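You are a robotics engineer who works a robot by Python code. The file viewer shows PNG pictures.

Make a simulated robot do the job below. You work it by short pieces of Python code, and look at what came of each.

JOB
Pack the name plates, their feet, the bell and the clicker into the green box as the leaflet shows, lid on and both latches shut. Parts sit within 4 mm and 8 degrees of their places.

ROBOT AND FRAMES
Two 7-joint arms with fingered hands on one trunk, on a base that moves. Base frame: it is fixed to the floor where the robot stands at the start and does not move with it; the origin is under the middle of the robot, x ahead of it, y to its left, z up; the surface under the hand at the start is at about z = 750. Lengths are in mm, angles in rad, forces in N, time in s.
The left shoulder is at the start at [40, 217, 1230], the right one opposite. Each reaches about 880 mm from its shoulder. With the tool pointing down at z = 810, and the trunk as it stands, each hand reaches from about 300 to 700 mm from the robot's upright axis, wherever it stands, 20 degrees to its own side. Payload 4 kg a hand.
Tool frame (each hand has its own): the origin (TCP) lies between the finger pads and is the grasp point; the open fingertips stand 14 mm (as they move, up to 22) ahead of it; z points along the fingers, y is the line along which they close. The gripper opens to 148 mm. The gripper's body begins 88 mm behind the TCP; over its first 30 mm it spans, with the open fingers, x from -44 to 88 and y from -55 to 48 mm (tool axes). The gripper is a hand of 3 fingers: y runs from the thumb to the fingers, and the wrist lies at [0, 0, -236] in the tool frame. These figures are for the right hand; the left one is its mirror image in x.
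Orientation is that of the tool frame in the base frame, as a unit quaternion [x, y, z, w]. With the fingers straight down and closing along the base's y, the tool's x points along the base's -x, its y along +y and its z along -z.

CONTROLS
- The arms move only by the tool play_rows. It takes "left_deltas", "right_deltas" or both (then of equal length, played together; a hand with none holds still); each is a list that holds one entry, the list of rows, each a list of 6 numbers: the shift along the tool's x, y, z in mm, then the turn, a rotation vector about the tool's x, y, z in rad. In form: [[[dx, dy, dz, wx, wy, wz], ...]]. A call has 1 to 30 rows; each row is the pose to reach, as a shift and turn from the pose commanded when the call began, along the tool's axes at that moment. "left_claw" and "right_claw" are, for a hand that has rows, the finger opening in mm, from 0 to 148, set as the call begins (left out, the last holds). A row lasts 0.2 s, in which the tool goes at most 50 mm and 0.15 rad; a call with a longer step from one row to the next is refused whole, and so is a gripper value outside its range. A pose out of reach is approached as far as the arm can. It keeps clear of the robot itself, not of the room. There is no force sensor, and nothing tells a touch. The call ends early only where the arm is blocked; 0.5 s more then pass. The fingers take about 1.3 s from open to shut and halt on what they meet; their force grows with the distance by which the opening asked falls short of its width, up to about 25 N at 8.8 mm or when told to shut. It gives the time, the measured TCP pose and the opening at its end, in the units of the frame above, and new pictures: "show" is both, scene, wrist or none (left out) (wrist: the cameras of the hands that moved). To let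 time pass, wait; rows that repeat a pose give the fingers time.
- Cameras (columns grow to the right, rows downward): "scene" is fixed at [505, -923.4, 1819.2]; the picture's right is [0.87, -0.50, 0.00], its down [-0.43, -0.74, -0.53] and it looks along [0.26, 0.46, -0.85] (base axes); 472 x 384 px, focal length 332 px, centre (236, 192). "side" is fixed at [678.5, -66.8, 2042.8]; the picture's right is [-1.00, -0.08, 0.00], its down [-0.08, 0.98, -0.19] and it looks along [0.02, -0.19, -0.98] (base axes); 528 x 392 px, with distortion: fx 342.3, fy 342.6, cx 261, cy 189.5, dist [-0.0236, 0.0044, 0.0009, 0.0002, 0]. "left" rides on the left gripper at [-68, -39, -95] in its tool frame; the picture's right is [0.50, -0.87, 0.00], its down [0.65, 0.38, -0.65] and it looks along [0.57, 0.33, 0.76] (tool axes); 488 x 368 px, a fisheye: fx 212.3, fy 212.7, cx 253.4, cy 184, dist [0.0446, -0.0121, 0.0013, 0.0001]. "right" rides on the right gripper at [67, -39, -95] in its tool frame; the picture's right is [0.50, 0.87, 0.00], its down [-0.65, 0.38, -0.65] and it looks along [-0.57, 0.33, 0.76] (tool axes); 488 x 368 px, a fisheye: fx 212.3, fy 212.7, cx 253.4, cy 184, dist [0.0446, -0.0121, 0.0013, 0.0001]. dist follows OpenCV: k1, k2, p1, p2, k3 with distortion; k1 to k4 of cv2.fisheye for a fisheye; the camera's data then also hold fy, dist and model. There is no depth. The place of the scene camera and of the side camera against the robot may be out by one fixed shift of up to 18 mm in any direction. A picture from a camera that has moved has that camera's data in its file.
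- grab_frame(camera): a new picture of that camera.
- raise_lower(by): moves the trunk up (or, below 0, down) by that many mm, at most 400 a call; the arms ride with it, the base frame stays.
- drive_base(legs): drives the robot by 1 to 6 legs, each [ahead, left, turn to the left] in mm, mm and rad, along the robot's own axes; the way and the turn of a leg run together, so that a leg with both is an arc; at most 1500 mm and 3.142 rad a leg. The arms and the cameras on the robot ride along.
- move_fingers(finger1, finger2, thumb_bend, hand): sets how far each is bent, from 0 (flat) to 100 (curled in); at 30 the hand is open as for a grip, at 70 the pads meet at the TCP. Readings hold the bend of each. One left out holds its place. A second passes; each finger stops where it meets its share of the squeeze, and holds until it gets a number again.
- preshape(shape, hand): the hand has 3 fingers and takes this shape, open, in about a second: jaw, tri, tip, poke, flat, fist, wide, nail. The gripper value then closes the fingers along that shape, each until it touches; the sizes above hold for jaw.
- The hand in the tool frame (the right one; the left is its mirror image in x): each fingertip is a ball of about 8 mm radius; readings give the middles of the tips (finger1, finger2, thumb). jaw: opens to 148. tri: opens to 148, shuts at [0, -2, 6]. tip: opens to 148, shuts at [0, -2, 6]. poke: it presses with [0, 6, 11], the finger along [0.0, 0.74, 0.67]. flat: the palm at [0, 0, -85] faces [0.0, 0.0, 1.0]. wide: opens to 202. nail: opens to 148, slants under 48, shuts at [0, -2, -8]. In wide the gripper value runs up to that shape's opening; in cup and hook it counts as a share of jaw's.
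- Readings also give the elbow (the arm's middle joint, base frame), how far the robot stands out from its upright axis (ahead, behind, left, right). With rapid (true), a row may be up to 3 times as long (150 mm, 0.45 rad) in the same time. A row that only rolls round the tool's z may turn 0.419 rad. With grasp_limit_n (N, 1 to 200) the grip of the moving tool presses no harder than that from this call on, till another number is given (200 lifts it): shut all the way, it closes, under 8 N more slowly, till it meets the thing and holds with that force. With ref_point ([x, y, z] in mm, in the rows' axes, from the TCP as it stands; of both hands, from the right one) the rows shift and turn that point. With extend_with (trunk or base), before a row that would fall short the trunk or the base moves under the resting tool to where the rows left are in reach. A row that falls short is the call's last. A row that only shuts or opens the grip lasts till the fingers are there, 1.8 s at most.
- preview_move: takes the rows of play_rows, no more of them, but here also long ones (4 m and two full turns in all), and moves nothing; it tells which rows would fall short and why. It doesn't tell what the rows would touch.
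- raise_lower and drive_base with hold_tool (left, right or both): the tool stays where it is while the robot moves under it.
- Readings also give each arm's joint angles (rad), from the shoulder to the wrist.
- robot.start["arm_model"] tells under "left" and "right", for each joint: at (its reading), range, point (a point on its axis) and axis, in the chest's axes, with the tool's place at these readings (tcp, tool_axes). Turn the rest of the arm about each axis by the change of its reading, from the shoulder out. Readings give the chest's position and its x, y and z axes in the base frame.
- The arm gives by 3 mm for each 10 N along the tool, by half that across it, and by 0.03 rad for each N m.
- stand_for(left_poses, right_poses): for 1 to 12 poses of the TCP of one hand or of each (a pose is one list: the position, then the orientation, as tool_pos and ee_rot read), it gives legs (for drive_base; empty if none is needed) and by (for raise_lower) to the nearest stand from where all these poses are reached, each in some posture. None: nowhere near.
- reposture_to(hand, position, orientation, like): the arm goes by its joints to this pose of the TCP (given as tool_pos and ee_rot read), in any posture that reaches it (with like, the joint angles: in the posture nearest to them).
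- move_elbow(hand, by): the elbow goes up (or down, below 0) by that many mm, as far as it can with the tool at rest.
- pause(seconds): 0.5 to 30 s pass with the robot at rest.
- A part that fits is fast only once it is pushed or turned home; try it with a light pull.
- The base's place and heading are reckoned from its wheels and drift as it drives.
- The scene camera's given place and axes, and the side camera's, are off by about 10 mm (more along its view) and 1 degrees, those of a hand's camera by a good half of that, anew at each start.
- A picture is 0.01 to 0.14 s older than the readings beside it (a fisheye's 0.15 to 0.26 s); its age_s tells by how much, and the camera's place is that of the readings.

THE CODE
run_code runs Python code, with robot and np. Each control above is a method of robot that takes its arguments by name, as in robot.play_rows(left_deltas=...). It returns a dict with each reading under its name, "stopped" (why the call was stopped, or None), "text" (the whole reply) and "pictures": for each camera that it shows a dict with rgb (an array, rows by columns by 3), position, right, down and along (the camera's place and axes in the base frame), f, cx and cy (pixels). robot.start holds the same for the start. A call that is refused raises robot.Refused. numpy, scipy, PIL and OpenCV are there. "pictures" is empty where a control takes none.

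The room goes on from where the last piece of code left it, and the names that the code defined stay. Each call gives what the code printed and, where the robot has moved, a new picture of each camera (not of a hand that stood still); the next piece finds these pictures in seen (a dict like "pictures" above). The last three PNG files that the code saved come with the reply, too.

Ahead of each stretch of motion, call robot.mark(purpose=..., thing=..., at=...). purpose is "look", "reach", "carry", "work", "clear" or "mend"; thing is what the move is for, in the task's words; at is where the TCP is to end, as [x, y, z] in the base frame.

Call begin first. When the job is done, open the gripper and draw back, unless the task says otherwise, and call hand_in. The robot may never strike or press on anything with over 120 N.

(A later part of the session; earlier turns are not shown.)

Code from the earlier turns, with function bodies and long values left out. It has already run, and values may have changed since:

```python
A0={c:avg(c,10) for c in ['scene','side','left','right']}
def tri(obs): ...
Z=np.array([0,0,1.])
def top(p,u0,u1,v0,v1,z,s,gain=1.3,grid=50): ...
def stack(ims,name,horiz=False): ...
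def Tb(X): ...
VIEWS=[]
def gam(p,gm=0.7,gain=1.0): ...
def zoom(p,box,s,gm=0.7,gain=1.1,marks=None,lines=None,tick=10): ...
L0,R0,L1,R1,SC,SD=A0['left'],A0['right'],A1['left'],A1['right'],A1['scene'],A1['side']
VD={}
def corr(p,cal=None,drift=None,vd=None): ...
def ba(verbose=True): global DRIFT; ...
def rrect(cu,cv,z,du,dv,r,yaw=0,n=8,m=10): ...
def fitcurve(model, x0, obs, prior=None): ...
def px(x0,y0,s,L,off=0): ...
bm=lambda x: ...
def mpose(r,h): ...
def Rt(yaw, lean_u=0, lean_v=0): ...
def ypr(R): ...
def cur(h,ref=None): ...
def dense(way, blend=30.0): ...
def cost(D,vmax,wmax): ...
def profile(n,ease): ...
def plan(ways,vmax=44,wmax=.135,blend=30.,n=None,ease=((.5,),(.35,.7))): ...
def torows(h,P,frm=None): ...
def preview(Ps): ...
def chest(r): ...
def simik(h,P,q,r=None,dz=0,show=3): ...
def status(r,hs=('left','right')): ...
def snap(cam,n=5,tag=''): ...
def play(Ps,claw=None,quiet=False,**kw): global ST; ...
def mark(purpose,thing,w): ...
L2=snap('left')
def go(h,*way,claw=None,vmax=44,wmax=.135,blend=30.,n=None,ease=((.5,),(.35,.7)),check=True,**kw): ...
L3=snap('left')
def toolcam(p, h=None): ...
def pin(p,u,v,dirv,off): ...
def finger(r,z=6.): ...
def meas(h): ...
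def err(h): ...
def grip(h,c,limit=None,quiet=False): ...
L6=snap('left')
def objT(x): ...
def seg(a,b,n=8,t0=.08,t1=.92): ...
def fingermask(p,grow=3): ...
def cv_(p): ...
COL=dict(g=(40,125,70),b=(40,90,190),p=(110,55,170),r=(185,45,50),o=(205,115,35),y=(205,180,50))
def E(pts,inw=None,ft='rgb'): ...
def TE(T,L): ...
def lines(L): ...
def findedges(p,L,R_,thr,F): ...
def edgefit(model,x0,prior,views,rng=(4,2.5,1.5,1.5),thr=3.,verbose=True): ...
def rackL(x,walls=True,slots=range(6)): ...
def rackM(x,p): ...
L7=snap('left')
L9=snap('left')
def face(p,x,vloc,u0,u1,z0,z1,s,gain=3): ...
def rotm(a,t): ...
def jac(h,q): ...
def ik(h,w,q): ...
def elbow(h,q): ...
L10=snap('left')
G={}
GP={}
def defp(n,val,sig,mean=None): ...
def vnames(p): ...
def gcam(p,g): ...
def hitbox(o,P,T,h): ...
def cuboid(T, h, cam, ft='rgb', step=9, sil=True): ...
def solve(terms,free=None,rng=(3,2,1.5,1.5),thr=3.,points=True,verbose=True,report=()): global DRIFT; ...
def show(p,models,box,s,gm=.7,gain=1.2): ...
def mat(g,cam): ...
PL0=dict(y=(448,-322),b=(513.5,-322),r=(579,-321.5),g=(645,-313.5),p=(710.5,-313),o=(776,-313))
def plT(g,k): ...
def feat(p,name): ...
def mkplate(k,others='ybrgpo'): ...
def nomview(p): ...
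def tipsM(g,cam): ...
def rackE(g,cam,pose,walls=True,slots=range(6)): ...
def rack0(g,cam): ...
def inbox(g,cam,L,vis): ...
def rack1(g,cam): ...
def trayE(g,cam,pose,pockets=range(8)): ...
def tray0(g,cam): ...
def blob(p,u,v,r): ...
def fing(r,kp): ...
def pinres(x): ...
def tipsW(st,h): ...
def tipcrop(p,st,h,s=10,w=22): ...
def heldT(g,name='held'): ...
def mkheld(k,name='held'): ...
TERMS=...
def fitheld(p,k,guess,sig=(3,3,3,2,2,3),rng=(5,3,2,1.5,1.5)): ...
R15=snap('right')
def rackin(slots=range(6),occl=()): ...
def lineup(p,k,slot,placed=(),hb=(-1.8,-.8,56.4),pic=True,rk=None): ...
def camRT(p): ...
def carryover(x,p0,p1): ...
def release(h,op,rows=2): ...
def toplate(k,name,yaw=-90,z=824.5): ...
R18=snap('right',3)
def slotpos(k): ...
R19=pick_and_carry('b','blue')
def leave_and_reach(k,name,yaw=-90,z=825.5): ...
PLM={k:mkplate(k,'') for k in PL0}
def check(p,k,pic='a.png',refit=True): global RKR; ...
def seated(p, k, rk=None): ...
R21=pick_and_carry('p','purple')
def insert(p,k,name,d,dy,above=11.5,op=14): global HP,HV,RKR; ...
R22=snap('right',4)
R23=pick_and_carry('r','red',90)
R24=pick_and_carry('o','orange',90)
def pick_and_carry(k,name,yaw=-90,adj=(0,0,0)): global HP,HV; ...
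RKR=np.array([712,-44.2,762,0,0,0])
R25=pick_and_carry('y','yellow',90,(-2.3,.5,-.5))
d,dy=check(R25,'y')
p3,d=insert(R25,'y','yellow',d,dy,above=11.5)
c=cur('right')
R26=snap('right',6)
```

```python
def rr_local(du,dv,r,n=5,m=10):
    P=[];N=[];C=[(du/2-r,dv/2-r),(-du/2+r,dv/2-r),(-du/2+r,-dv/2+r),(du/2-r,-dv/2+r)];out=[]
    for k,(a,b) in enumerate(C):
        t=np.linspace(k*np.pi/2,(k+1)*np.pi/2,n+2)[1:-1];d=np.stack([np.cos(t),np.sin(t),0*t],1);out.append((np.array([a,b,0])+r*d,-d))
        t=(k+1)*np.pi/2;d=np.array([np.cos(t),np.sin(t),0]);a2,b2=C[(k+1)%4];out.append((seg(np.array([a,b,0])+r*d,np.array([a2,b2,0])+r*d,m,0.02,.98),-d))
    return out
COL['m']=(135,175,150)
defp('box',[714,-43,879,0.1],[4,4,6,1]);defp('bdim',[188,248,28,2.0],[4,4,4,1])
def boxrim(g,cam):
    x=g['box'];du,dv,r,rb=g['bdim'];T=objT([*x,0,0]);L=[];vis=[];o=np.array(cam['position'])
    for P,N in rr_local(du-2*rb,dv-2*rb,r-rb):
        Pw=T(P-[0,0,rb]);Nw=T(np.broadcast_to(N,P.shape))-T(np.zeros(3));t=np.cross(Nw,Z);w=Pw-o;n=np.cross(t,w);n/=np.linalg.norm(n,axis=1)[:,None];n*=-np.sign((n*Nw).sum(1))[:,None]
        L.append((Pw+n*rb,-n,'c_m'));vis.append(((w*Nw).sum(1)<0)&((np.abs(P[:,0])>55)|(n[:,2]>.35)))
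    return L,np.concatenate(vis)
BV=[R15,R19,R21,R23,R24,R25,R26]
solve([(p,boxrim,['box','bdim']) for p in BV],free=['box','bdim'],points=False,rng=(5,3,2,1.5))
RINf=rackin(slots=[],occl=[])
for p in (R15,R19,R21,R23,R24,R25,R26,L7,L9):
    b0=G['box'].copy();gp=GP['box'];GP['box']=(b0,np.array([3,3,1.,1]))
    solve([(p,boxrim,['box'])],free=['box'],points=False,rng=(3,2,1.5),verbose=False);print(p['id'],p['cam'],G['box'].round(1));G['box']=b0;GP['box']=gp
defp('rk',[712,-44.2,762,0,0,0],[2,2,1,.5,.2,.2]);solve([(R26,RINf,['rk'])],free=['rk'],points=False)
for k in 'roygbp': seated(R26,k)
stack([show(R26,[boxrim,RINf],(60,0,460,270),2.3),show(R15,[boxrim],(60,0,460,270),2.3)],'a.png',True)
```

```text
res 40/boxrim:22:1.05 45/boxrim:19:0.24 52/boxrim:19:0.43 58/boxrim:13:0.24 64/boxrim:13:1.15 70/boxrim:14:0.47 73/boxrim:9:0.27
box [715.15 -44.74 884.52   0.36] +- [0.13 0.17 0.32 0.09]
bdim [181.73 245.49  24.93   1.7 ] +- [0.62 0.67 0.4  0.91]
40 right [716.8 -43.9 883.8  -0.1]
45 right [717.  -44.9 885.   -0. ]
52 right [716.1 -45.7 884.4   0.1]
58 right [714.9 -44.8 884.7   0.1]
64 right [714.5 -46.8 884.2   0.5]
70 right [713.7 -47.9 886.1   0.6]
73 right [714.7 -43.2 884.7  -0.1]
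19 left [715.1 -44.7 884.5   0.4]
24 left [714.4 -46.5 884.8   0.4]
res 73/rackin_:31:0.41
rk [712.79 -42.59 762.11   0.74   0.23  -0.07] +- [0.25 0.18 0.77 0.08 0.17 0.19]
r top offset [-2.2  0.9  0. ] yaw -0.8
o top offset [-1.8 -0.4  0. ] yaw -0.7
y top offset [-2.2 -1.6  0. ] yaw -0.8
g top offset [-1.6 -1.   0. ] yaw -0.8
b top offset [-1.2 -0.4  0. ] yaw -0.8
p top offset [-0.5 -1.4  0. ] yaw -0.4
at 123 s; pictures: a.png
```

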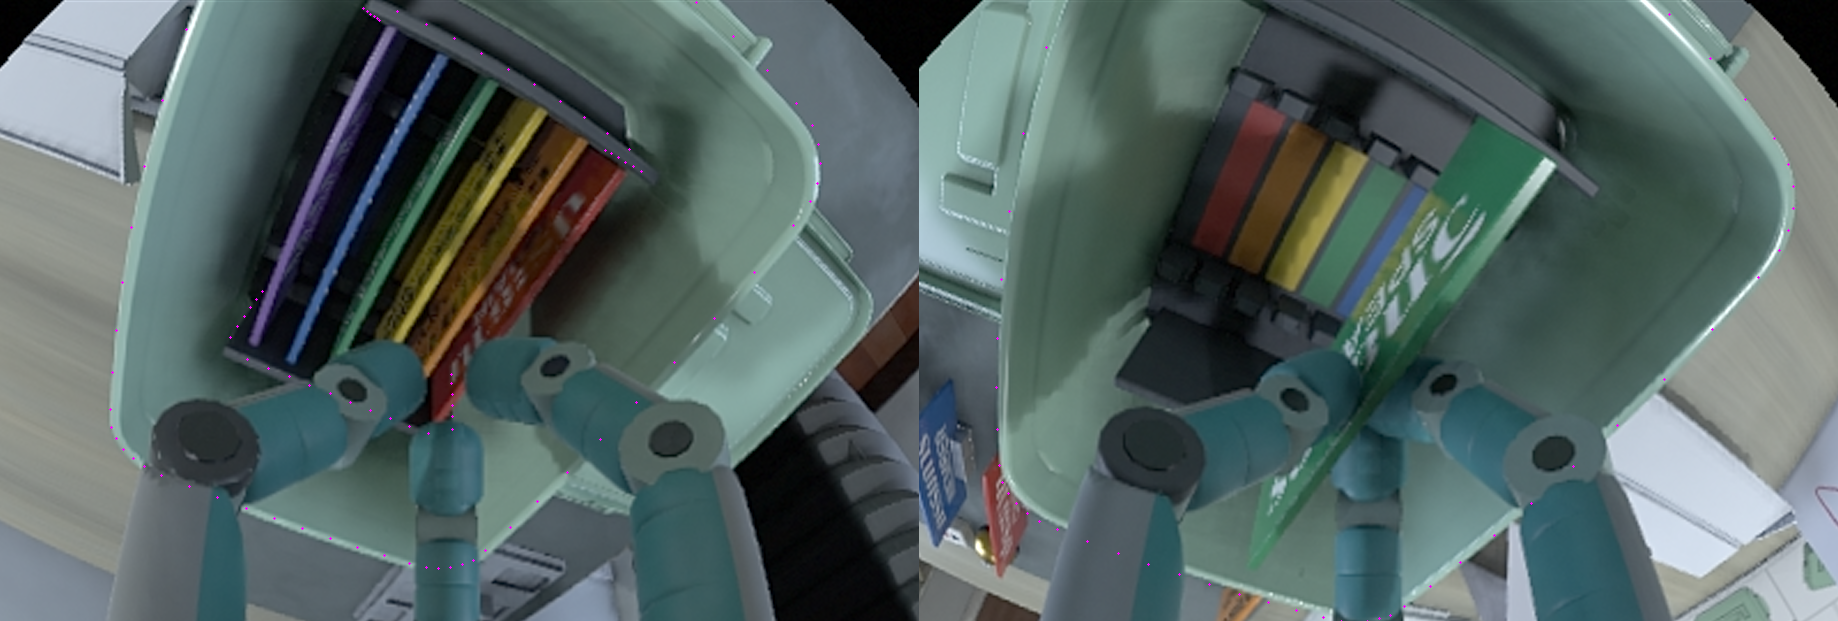

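```python
def boxrim(g,cam):
    x=g['box'];du,dv,r,rb=g['bdim'];T=objT([*x,0,0]);L=[];vis=[];o=np.array(cam['position'])
    for P,N in rr_local(du-2*rb,dv-2*rb,r-rb,5,14):
        Pw=T(P-[0,0,rb]);Nw=T(np.broadcast_to(N,P.shape))-T(np.zeros(3));t=np.cross(Nw,Z);w=Pw-o;n=np.cross(t,w);n/=np.linalg.norm(n,axis=1)[:,None];n*=-np.sign((n*Nw).sum(1))[:,None]
        L.append((Pw+n*rb,-n,'rgb'));vis.append(((w*Nw).sum(1)<0)&((np.abs(P[:,0])>58)|(n[:,2]>.45)))
    return L,np.concatenate(vis)
defp('box',[714.5,-43.5,882,0.1],[4,4,6,1]);defp('bdim',[185,248,27,2.0],[4,4,4,.5])
solve([(p,boxrim,['box','bdim']) for p in BV],free=['box','bdim']+['vd%d'%p['id'] for p in BV],points=False,rng=(4,3,2,1.5,1.5))
B0=G['box'].copy()
for p in BV:
    VD.pop(p['id'],None);G['vd%d'%p['id']]=np.zeros(6)
for p,rk in zip(BV+[L7,L9],[(713.4,-43.4),(713.7,-44.4),(712.2,-45.2),(712.2,-44.9),(712.3,-44.4),(711.8,-43.9),(712.8,-42.6),(0,0),(715.7,-40.4)]):
    defp('box',B0,[3,3,1.5,1]);solve([(p,boxrim,['box'])],free=['box'],points=False,rng=(4,3,2,1.5),verbose=False);print(p['id'],p['cam'],G['box'].round(1),'rack-box',(np.array(rk)-G['box'][:2]).round(1))
    if p is R26: im1=show(R26,[boxrim],(60,0,460,270),2.3);B26=G['box'].copy()
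    if p is R19: im2=show(R19,[boxrim],(60,0,460,270),2.3)
stack([im1,im2],'a.png',True)
im=top(corr(R26),640,790,-135,50,826,7,2.2,grid=10);im.save('b.png')
```

```text
res 40/boxrim:37:0.23 45/boxrim:33:0.30 52/boxrim:32:0.22 58/boxrim:36:0.27 64/boxrim:37:0.09 70/boxrim:36:0.17 73/boxrim:37:0.22
box [714.12 -43.9  883.59   0.16] +- [0.23 0.24 0.47 0.06]
bdim [183.62 244.53  26.68   2.26] +- [0.67 0.81 0.27 0.49]
40 right [715.  -43.7 883.2   0.9] rack-box [-1.6  0.3]
45 right [714.4 -42.6 882.3  -0.1] rack-box [-0.7 -1.8]
52 right [713.7 -46.8 883.8   0.5] rack-box [-1.5  1.6]
58 right [712.  -45.4 882.2   0.1] rack-box [0.2 0.5]
64 right [714.2 -43.9 883.3   0.2] rack-box [-1.9 -0.5]
70 right [714.  -43.4 884.3   0.2] rack-box [-2.2 -0.5]
73 right [714.  -42.7 885.9   0.1] rack-box [-1.2  0.1]
19 left [714.6 -44.6 886.5  -0.2] rack-box [-714.6   44.6]
24 left [715.1 -44.4 886.2   0.4] rack-box [0.6 4. ]
at 123 s; pictures: a.png, b.png
```

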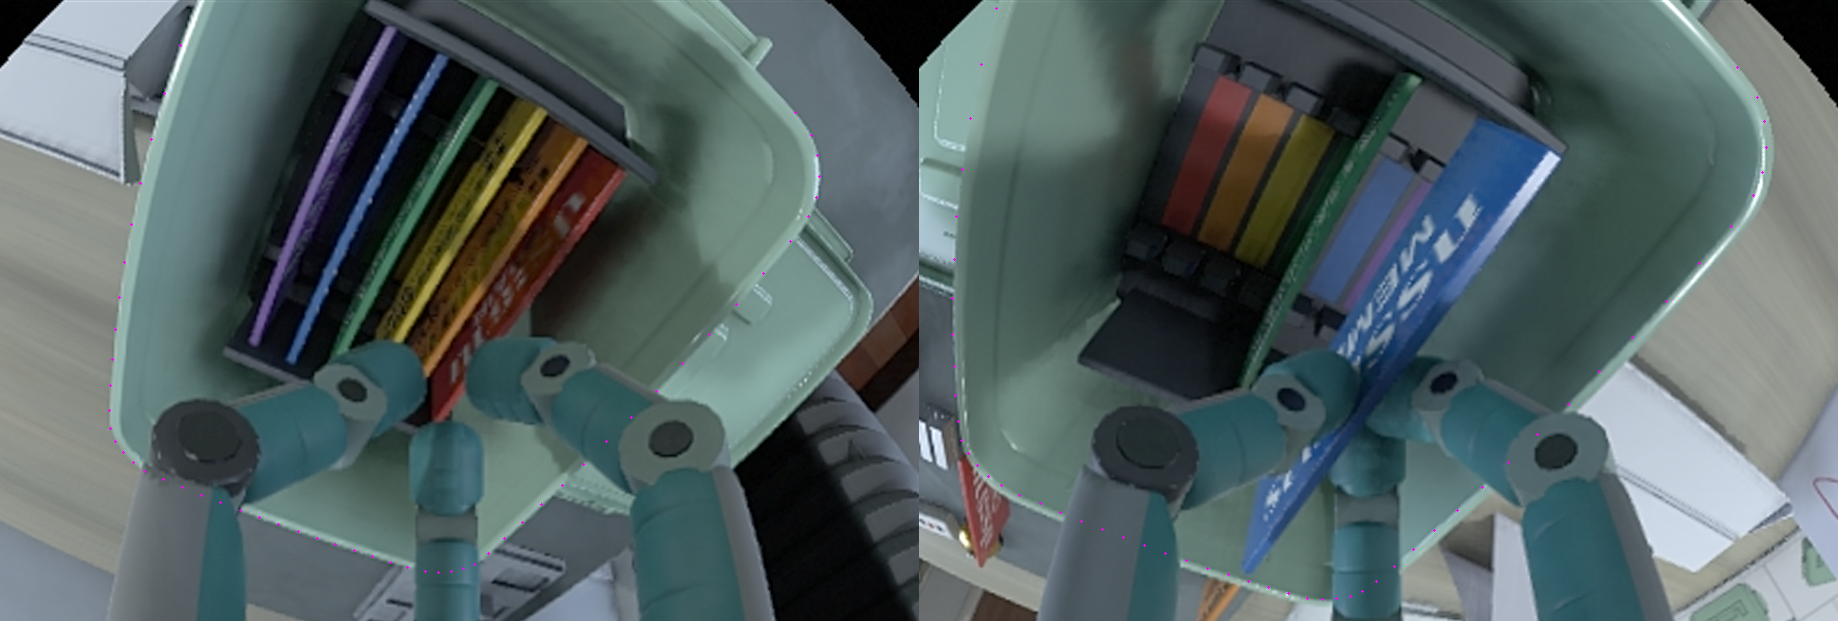

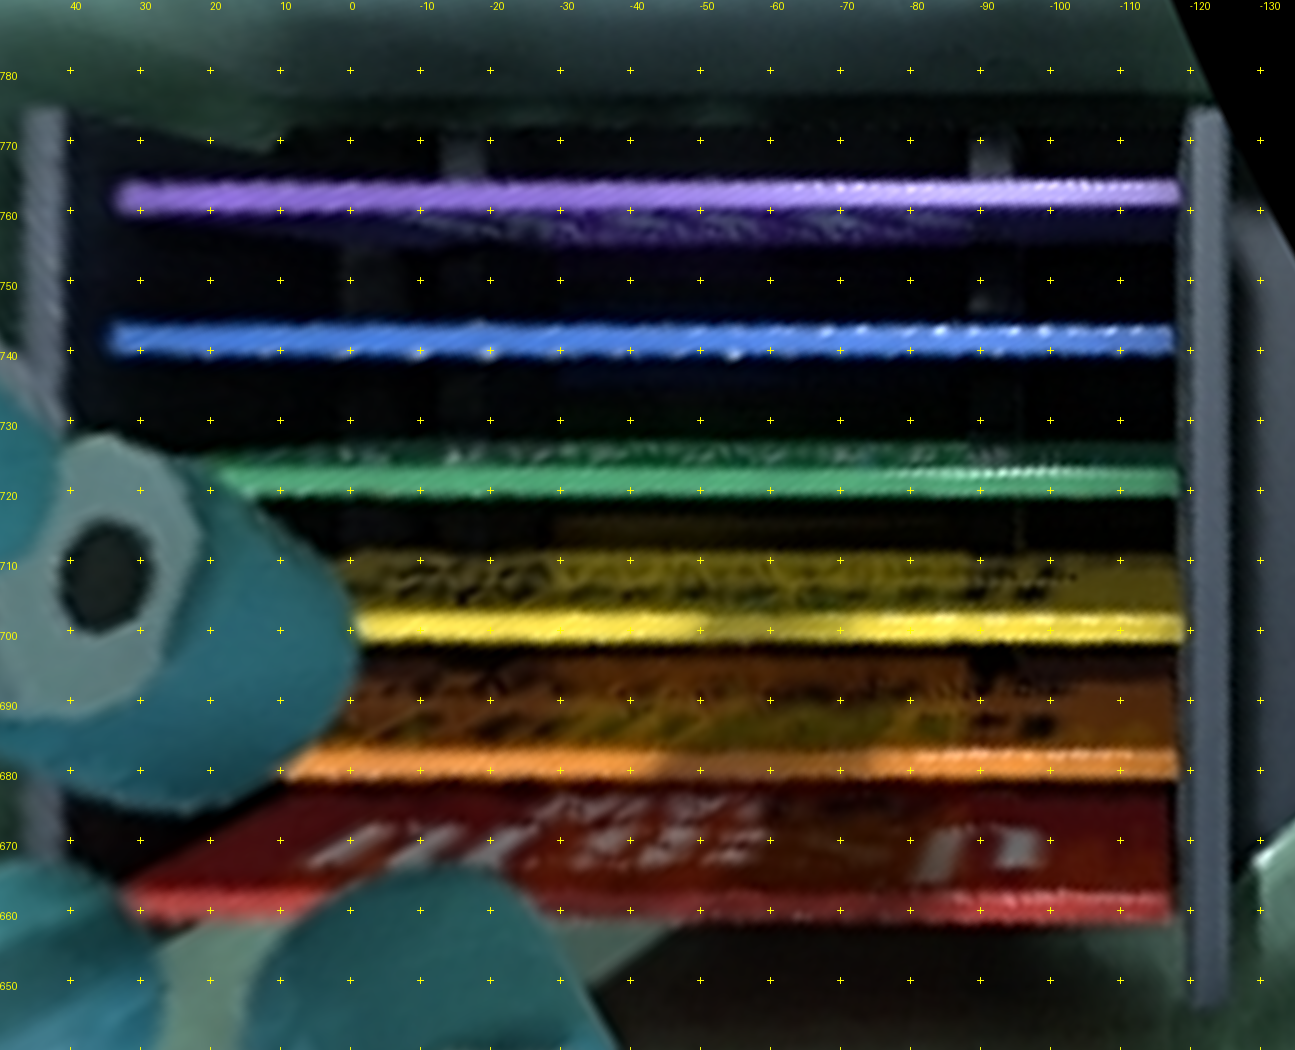

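```python
for k,(a,b,c_,d_) in dict(y=(445.3,-323,0,0),b=(511.5,-323.5,0,0),r=(577.9,-323,0,0),g=(643.7,-315,0,0),p=(710,-315,0,0),o=(776,-315.3,0,0)).items(): defp('pl_'+k,[a,b,c_,d_],[5,5,1,.3])
defp('rdim',[20,16.4,77.2,4.8,80,123.2,67.8],[.05,.3,.5,.4,.3,.6,.3]);defp('rack1',[714,-43.5,.15,2.7],[5,5,2,.7])
defp('box',B0,[4,4,6,1]);GP['bdim']=(G['bdim'].copy(),np.array([1,1,1,.3]))
def rack1b(g,cam):
    L,vis=rack1(g,cam)
    if g is G and cam['cam']=='right': vis&=~hitbox(np.array(cam['position']),np.concatenate(lines(L)),objT([727.3,-40.3,871,0,0,0]),np.array([4.5,78,33]))
    return L,vis
T2=[t for t in TERMS if t[1] is not rack1]+[(L9,rack1,['rack1','rdim','mat']),(R15,rack1b,['rack1','rdim','mat'])]+[(p,boxrim,['box','bdim']) for p in BV+[L7,L9]]
T2+=[(R22,mkplate(k,'ro'),['pl_'+k,'pdim','mat']) for k in 'ro']+[(R22,mat,['mat']),(R18,mat,['mat'])]
solve(T2,rng=(3,2,1.5,1.5))
TERMS=T2
x=G['rack0'];print('left wall v by camera',x[1]+80,' by fingers 362.5')
stack([show(L9,[boxrim,rack1],(100,0,488,250),2.4),show(L3,[rack0,tray0],(100,0,488,250),2.4)],'a.png',True)
```

```text
res 7/ply:34:0.26 7/plb:34:0.32 7/plr:34:0.18 7/plg:34:0.18 7/plp:34:0.26 7/plo:26:0.20 1/ply:33:0.20 1/plb:33:0.42 1/plr:33:0.31 1/plg:33:0.41 1/plp:33:0.16 1/plo:33:0.20 9/ply:33:0.17 9/plb:33:0.36 9/plr:33:0.20 9/plg:33:0.16 9/plp:24:0.21 9/plo:24:0.54 27/ply:24:0.45 27/plb:18:0.14 27/plr:33:0.16 27/plg:33:0.18 27/plp:33:0.12 27/plo:27:0.14 0/ply:33:0.22 0/plb:24:0.15 8/ply:17:0.31 8/plb:13:0.27 1/mat:30:0.15 9/mat:25:0.19 27/mat:15:0.29 0/mat:27:0.18 10/mat:16:0.19 26/mat:7:0.09 2/mat:67:0.08 5/mat:75:0.17 6/rack0:43:0.65 0/rack0:95:0.55 10/rack0:161:0.21 13/rack0:125:0.15 5/rack0:141:0.49 6/tray0:143:0.10 0/tray0:143:0.16 8/tray0:141:0.12 10/tray0:98:0.11 13/tray0:82:0.18 15/tray0:72:0.19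 26/tray0:112:0.13 37/plb:22:0.23 37/plr:18:0.14 37/plg:32:0.18 37/plp:22:0.14 37/plo:15:0.05 39/plb:26:0.22 39/plr:29:0.08 24/rack1:153:0.26 40/rack1b:102:0.17 40/boxrim:38:0.35 45/boxrim:34:0.54 52/boxrim:32:0.23 58/boxrim:36:0.19 64/boxrim:36:0.16 70/boxrim:36:0.21 73/boxrim:37:0.25 19/boxrim:27:0.27 24/boxrim:29:0.34 56/plr:28:0.11 56/plo:14:0.11 56/mat:7:0.08 43/mat:1:0.01
cal_right [ 0.72 -1.16 -1.05 -0.24 -0.26  0.28] +- [0.23 1.44 1.65 0.05 0.06 0.07]
drift [1.37 0.34 0.01] +- [0.72 0.87 0.  ]
pl_y [ 444.69 -323.47    0.07    1.45] +- [0.29 0.33 0.1  0.14]
pdim [  4.15 148.51  58.95   8.79] +- [0.12 0.21 0.25 0.38]
mat [610.16 -42.7  761.39  -0.11 421.34 961.85] +- [0.34 0.34 2.2  0.06 0.45 0.77]
pl_b [ 510.92 -323.75   -0.05   -0.92] +- [0.26 0.3  0.1  0.11]
pl_r [ 577.39 -323.05   -0.11    0.54] +- [0.25 0.25 0.09 0.11]
pl_g [ 643.34 -315.06   -0.05    0.12] +- [0.27 0.27 0.09 0.12]
pl_p [ 709.81 -315.02   -0.23    0.43] +- [0.33 0.3  0.12 0.16]
pl_o [ 776.08 -315.1    -0.36   -0.38] +- [0.4  0.35 0.14 0.19]
cal_left [-0.49  3.43  2.92  0.1  -0.48  0.91] +- [0.5  1.48 1.67 0.06 0.07 0.07]
cal_scene [12.13 -6.56 -7.52 -1.09  0.21  0.25] +- [4.62 2.66 2.72 0.11 0.21 0.14]
cal_side [-11.22  10.28  10.86   1.     0.01  -0.16] +- [5.84 3.75 2.52 0.15 0.25 0.09]
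rack0 [700.66 281.76  -2.09] +- [0.53 0.5  0.09]
rdim [ 20.07  16.37  77.24   4.6   80.45 123.25  67.8 ] +- [0.03 0.06 0.16 0.28 0.13 0.23 0.27]
tray0 [505.97 281.02   1.92] +- [0.57 1.09 0.09]
tdim [ 30.54  52.31  45.98   8.95  69.16 -67.    32.02 -67.92 -39.73  25.95   9.97] +- [0.12 0.12 0.09 0.99 0.99 0.99 0.17 0.99 0.21 0.07 0.33]
rack1 [713.61 -42.09   0.23   2.95] +- [0.26 0.3  0.12 0.39]
box [714.18 -45.17 885.28   0.2 ] +- [0.22 0.22 2.19 0.09]
bdim [182.25 242.75  25.5    2.37] +- [0.4  0.54 0.22 0.29]
left wall v by camera 361.76086345891264  by fingers 362.5
at 123 s; pictures: a.png
```

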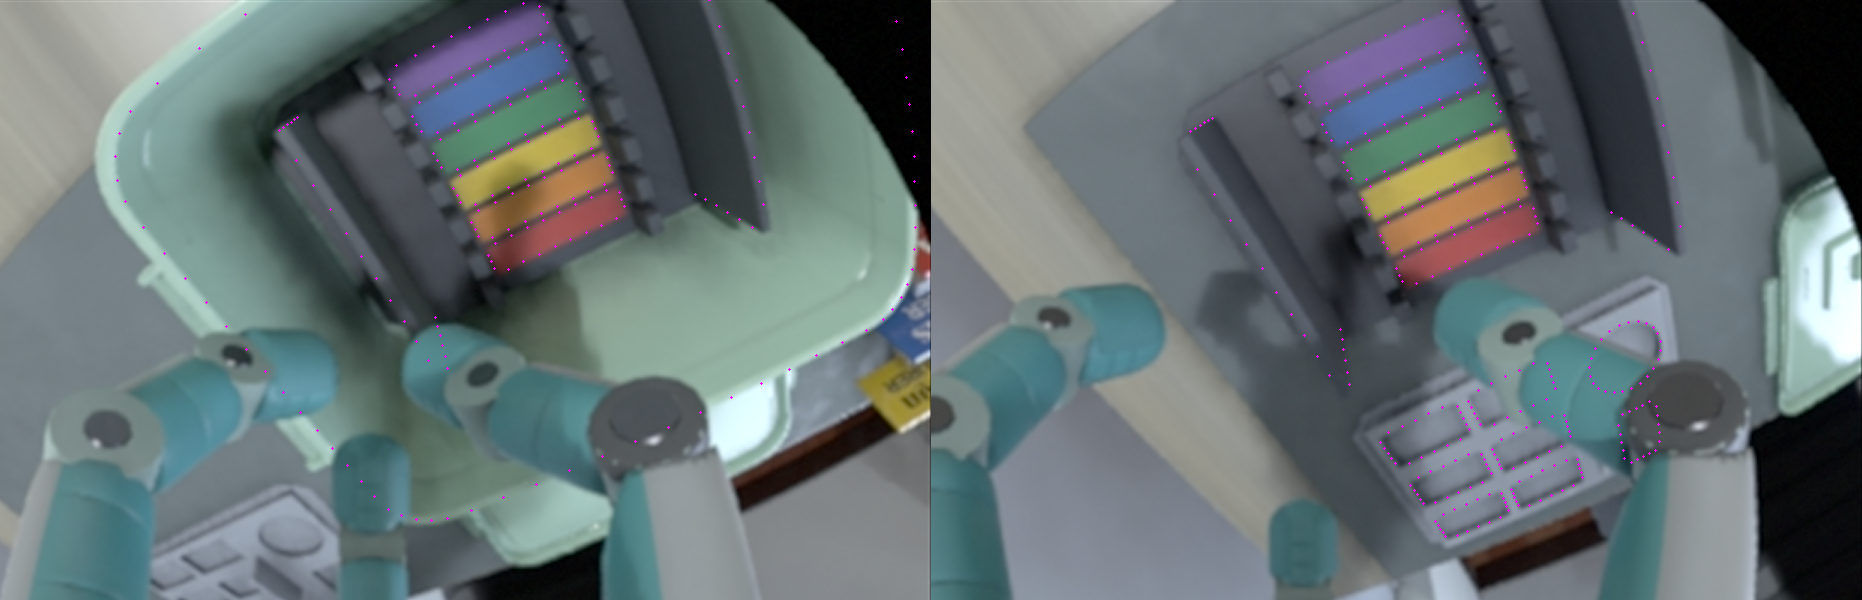

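```python
defp('fin',[-27,5,58,38],[3,1,3,6]);defp('tout',[152,218,4,12,138,204,0],[4,4,1,3,4,4,2])
def finE(g,cam,pose):
    f=g['fin'];T=objT(pose);zt=g['tdim'][10];l,v=cuboid(lambda P:T(np.asarray(P,float)+[0,f[0],(f[3]+zt)/2]),np.array([f[2]/2,f[1]/2,(f[3]-zt)/2]),cam,'rgb',(10,0,6));return l,v
def outE(g,cam,pose):
    a,b,h,c,a2,b2,v0=g['tout'];T=objT(pose);L=[]
    for s in(-1,1): L+=[E(seg((s*a/2,v0-b/2+c,h),(s*a/2,v0+b/2-c,h),16),(-s,0,0),'lum'),E(seg((-a/2+c,v0+s*b/2,h),(a/2-c,v0+s*b/2,h),12),(0,-s,0),'lum')]
    return TE(T,L),np.ones(56,bool)
def fin0(g,cam): x=g['tray0'];return finE(g,cam,[x[0],x[1],g['mat'][2],x[2],0,0])
def out0(g,cam): x=g['tray0'];return outE(g,cam,[x[0],x[1],g['mat'][2],x[2],0,0])
L11=snap('left',6)
solve([(p,fin0,['fin']) for p in (L0,L1,L2,L10,L6,L9)]+[(p,out0,['tout']) for p in (L0,L1,L10,A0['side'])],free=['fin','tout'],points=False,rng=(4,3,2,1.5))
stack([show(L11,[fin0,out0,tray0],(120,0,360,210),4),show(L2,[fin0,out0],(110,135,235,235),7)],'a.png',True)
Ra,Rb=VIEWS[68],VIEWS[50]
stack([top(corr(p),u0,u0+170,-365,-270,779,5.5,1.8,grid=10) for p,u0 in ((R22,600),(Ra,475),(Rb,520))],'b.png',True)
stack([zoom(Ra,(130,50,220,150),8,.6,1.3),zoom(Rb,(135,45,225,145),8,.6,1.3)],'c.png',True)
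```

```text
res 6/fin0:32:0.91 0/fin0:32:0.38 8/fin0:32:0.16 26/fin0:30:0.38 24/fin0:32:1.12 6/out0:49:0.11 0/out0:56:0.17 26/out0:44:0.09 5/out0:55:0.36
fin [-27.59   2.48  58.54  31.01] +- [0.09 0.2  0.29 0.34]
tout [155.14 218.82   1.94  12.11 138.   204.     1.32] +- [0.14 0.26 0.19 2.98 4.   4.   0.12]
at 123 s; pictures: a.png, b.png, c.png
```

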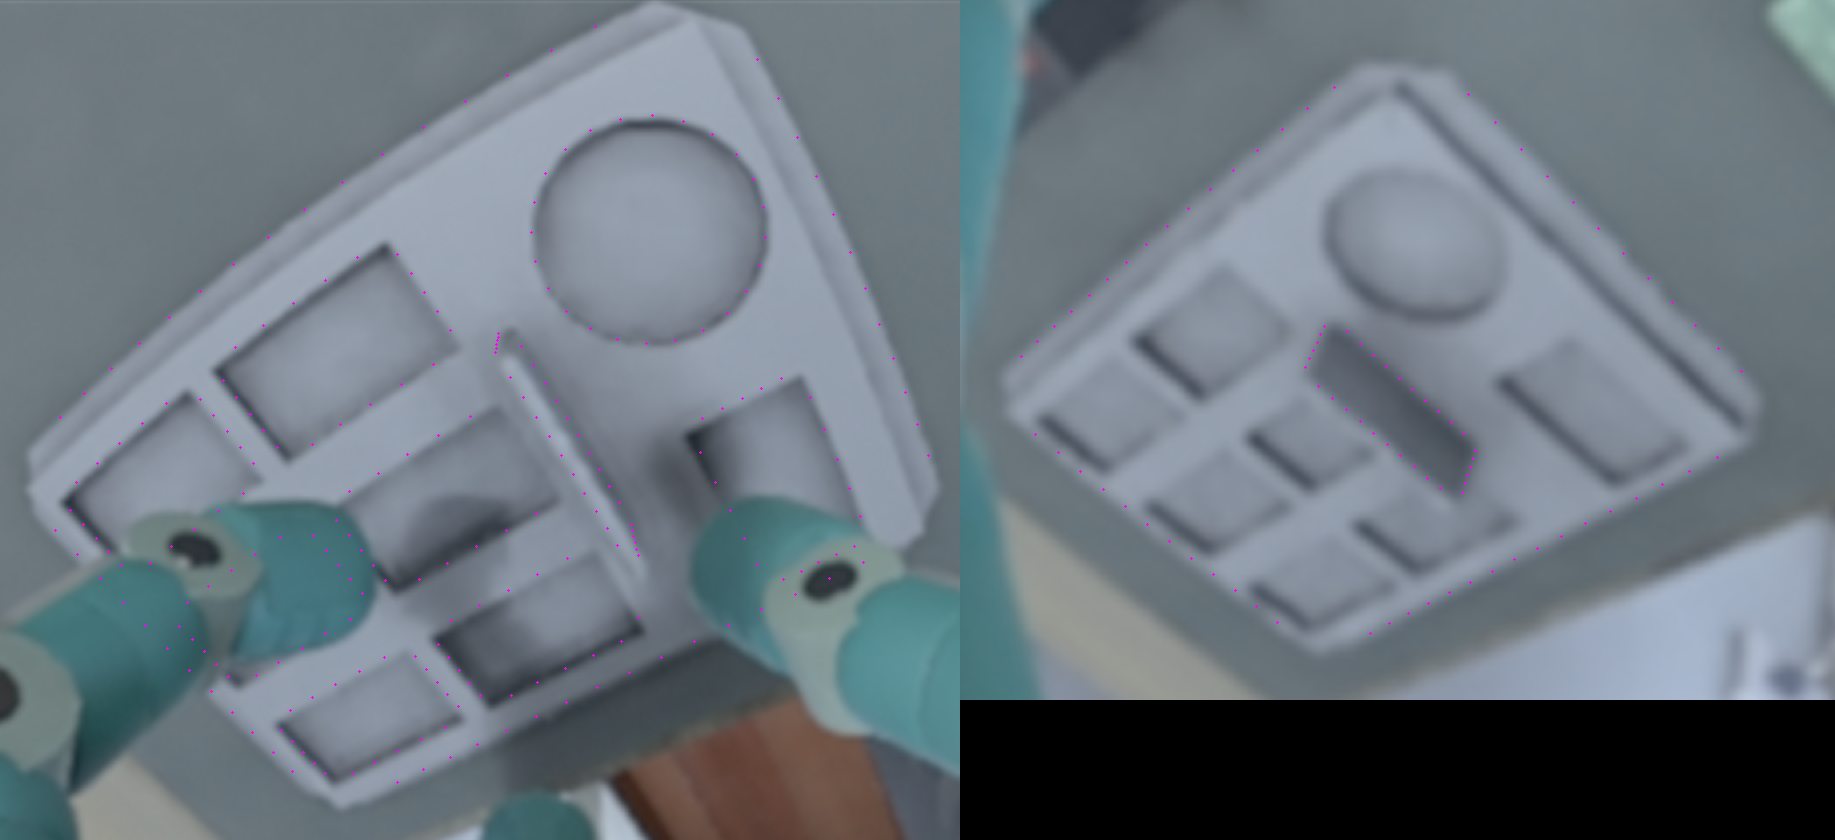

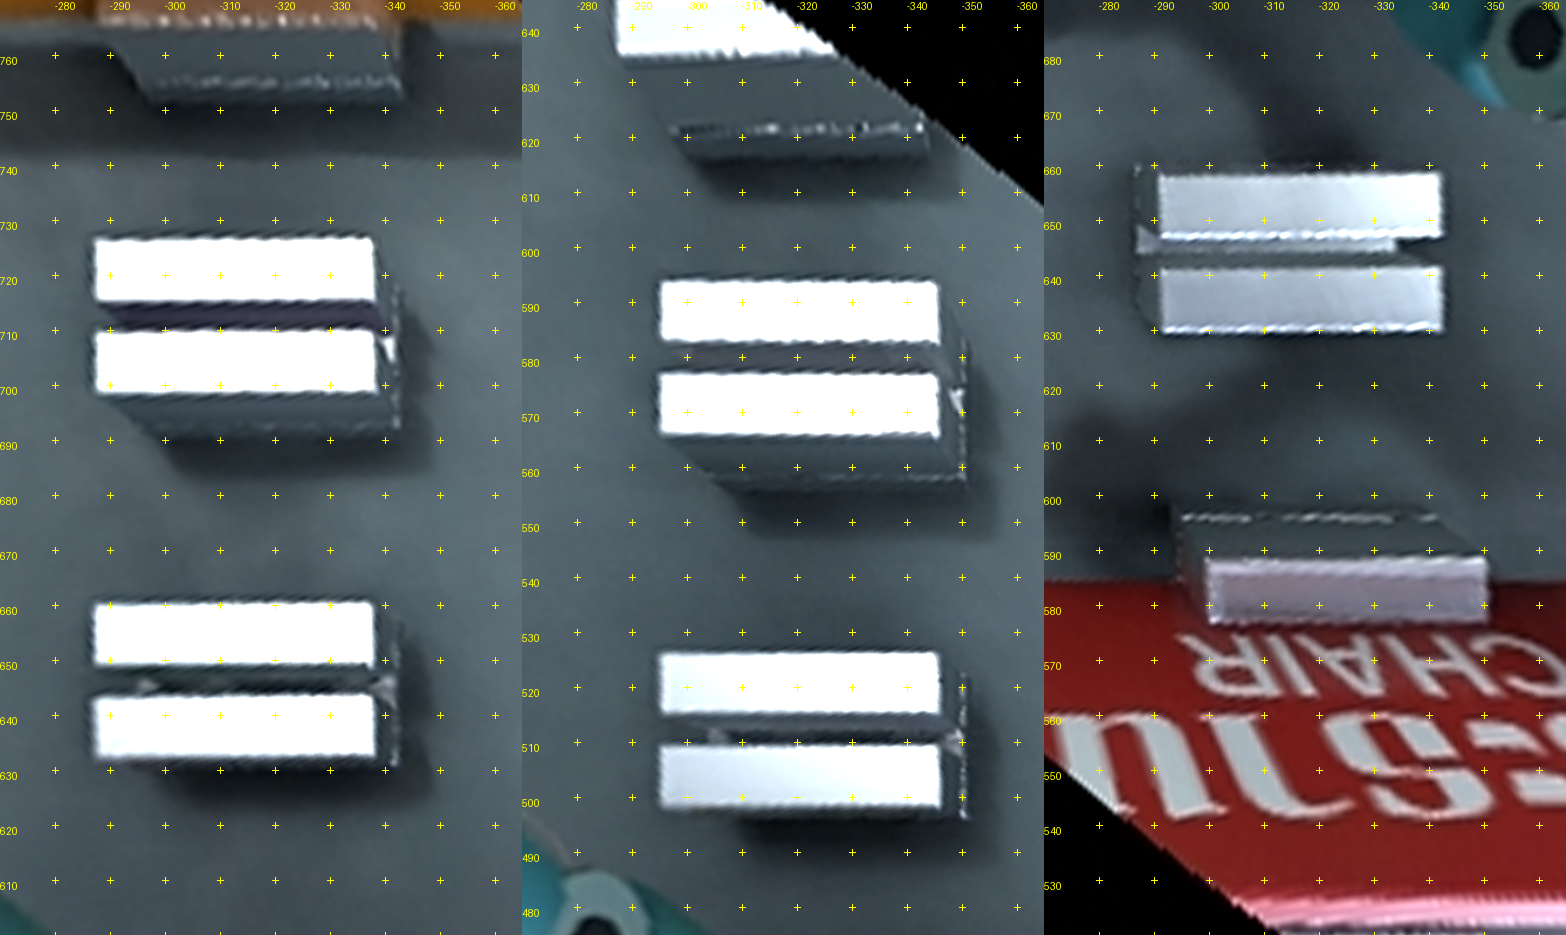

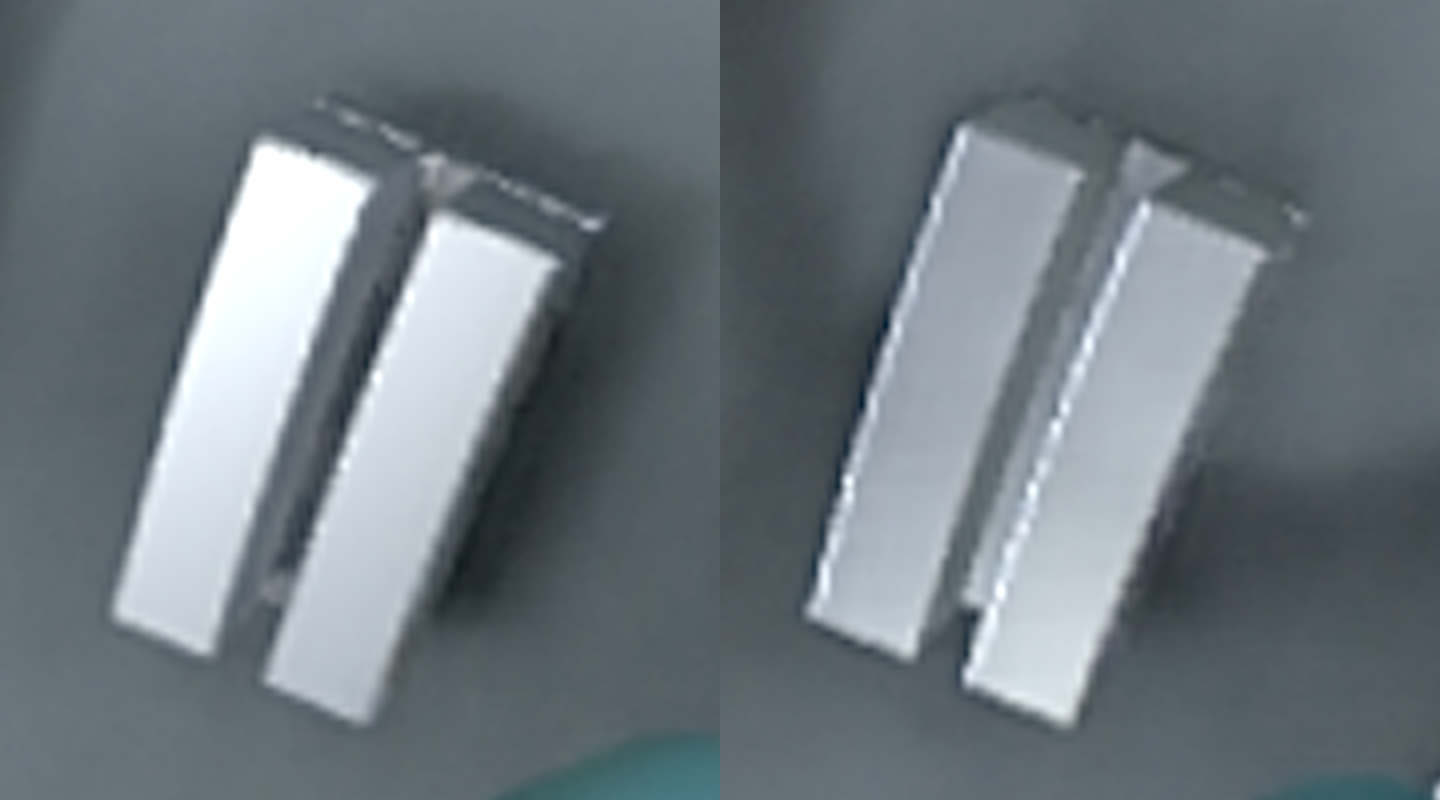

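```python
for a in [((510,368),(1303,372),(362,205)),((637,582),(1457,498),(403,300))]:
    X,e=tri([(corr(L11),120+a[0][0]/4,a[0][1]/4),(corr(L2),110+(a[1][0]-960)/7,135+a[1][1]/7),(corr(L0),50+a[2][0]/3.5-.36,a[2][1]/3.5-.36)]);print('fin top',Tb(X).round(1),e)
defp('fdim',[28,50,5,21],[1,1,1,4])
for k in PL0: defp('ft_'+k,[*G['pl_'+k][:2],0],[3,3,2])
def footE(g,T):
    a,b,s,h=g['fdim'];L=[]
    for t in(-1,1):
        L.append(E(seg((t*a/2,-b/2,h),(t*a/2,b/2,h),10),(-t,0,0),'lum'));L.append(E(seg((t*s/2,-b/2,h),(t*s/2,b/2,h),10),(t,0,0),'lum'))
        for e in(-1,1): L.append(E(seg((t*s/2,e*b/2,h),(t*a/2,e*b/2,h),4,.25,.75),(0,-e,0),'lum'))
    return TE(T,L),np.ones(56,bool)
def mkfoot(k):
    def m(g,cam): x=g['ft_'+k];return footE(g,objT([x[0],x[1],g['mat'][2],x[2],0,0]))
    m.__name__='ft'+k;return m
FT={k:mkfoot(k) for k in PL0}
FTERMS=[(R22,FT['p'],['ft_p','fdim']),(R22,FT['g'],['ft_g','fdim']),(Rb,FT['g'],['ft_g','fdim']),(VIEWS[51],FT['g'],['ft_g','fdim']),(Ra,FT['b'],['ft_b','fdim']),(Ra,FT['r'],['ft_r','fdim']),(VIEWS[69],FT['b'],['ft_b','fdim']),(VIEWS[69],FT['r'],['ft_r','fdim']),(VIEWS[57],FT['g'],['ft_g','fdim']),(VIEWS[57],FT['p'],['ft_p','fdim'])]
FTERMS+=[(Rb,PLM['p'],[]),(Ra,PLM['y'],[]),(R22,PLM['r'],[])]
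solve(FTERMS,free=['fdim']+['ft_'+k for k in 'pgbr']+['vd%d'%i for i in(Ra['id'],Rb['id'],51,69,57)],points=False,rng=(4,3,2,1.5))
stack([show(Ra,[FT['b'],FT['r']],(60,20,220,150),5),show(Rb,[FT['g']],(100,20,260,150),5)],'c.png',True)
```

```text
fin top [534.6 253.9 793.2] [2.2, 2.1, 1.3]
fin top [476.9 253.3 793.9] [3.1, 2.3, 1.5]
res 56/ftp:56:0.06 56/ftg:56:0.08 50/ftg:56:0.24 51/ftg:56:0.23 68/ftb:56:0.11 68/ftr:56:0.18 69/ftb:56:0.13 69/ftr:56:0.19 57/ftg:56:0.10 57/ftp:56:0.09 50/plp:26:0.18 68/ply:26:0.32
ft_p [ 709.84 -314.98    0.54] +- [0.13 0.12 0.17]
fdim [26.98 48.85  5.6  23.12] +- [0.06 0.08 0.04 0.23]
ft_g [ 645.52 -315.02    0.62] +- [0.06 0.1  0.1 ]
ft_b [ 511.84 -323.1     0.31] +- [0.14 0.2  0.14]
ft_r [ 577.11 -322.73    0.02] +- [0.24 0.23 0.18]
at 123 s; pictures: c.png
```

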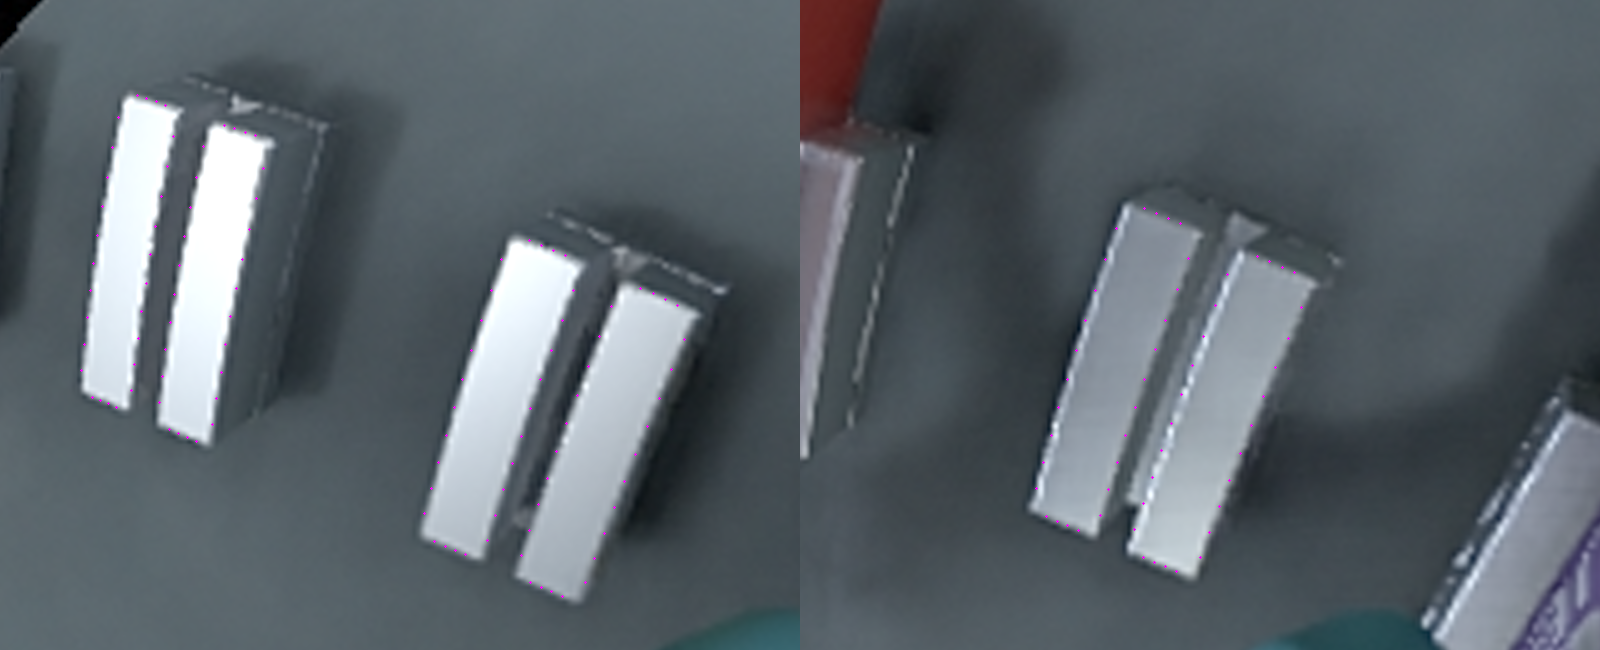

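```python
gL=np.array([506.8,256.3,788.5,1.9,0,0]);wR=np.array([577.1-15,-322.7,850,90,0,0])
mark('reach','tray',gL)
Ps=plan({'left':[gL+[0,0,45,0,0,0],gL],'right':[(690,-200,925,90),(600,-305,900,90),wR]},blend={'left':20,'right':[60,40]},ease=((.4,.8),(.3,.6)))
print(robot.preview_move(**{h+'_deltas':[torows(h,P)] for h,P in Ps.items()})['text'].split('\n')[0])
play(Ps,{'left':36})
L12=snap('left',4);R27=snap('right',5);D27=snap('side',4)
defp('tr',[*G['tray0'][:2],G['mat'][2],G['tray0'][2],0,0],[3,3,2,1,.2,.2])
def trayM(g,cam): return trayE(g,cam,g['tr'])
solve([(L12,trayM,['tr'])],free=['tr'],points=False)
print('fin - tcp',(Tb(objT(G['tr'])([0,-27.5,33]))-meas('left')[:3]).round(1))
stack([show(L12,[trayM],(80,0,460,280),2.4),show(R27,[FT['r'],FT['g'],FT['b']],(60,0,440,280),2.4)],'a.png',True)
zoom(D27,(222,168,312,268),9,.7,1.3).save('b.png')
```

```text
every row is in reach
left at [506.6 258.9 788.9   1.7   0.1   0. ] cmd-err [-0.2  2.6  0.4 -0.2  0.1  0. ] open 35.2 bend [60.0, 60.0, 61.0] 
   tips [[-21.9, 13.3, 6.0], [22.0, 12.5, 6.3], [0.0, -25.6, 6.6]] q [ 1.41  0.92 -1.69  2.3  -2.35  1.74 -0.67] elbow [ 429.  524. 1069.]
right at [ 562.  -322.4  850.7   89.9    0.1   -0.1] cmd-err [-0.1  0.3  0.7 -0.1  0.1 -0.1] open 14.6 bend [67.0, 67.0, 66.0] 
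   tips [[13.0, 7.3, 5.2], [-12.7, 5.9, 5.3], [0.7, -14.8, 5.1]] q [ 1.1   1.13 -1.04  2.01  2.19 -2.17 -1.58] elbow [ 349. -501. 1044.]
t 126.4 stopped None chest z 1110.7
res 77/trayM:91:0.14
tr [506.82 280.   761.12   1.96  -0.05   0.03] +- [0.06 0.06 0.1  0.05 0.09 0.1 ]
fin - tcp [ 1.2 -6.3  5.2]
at 126 s; pictures: scene, right, left, side, a.png, b.png
```

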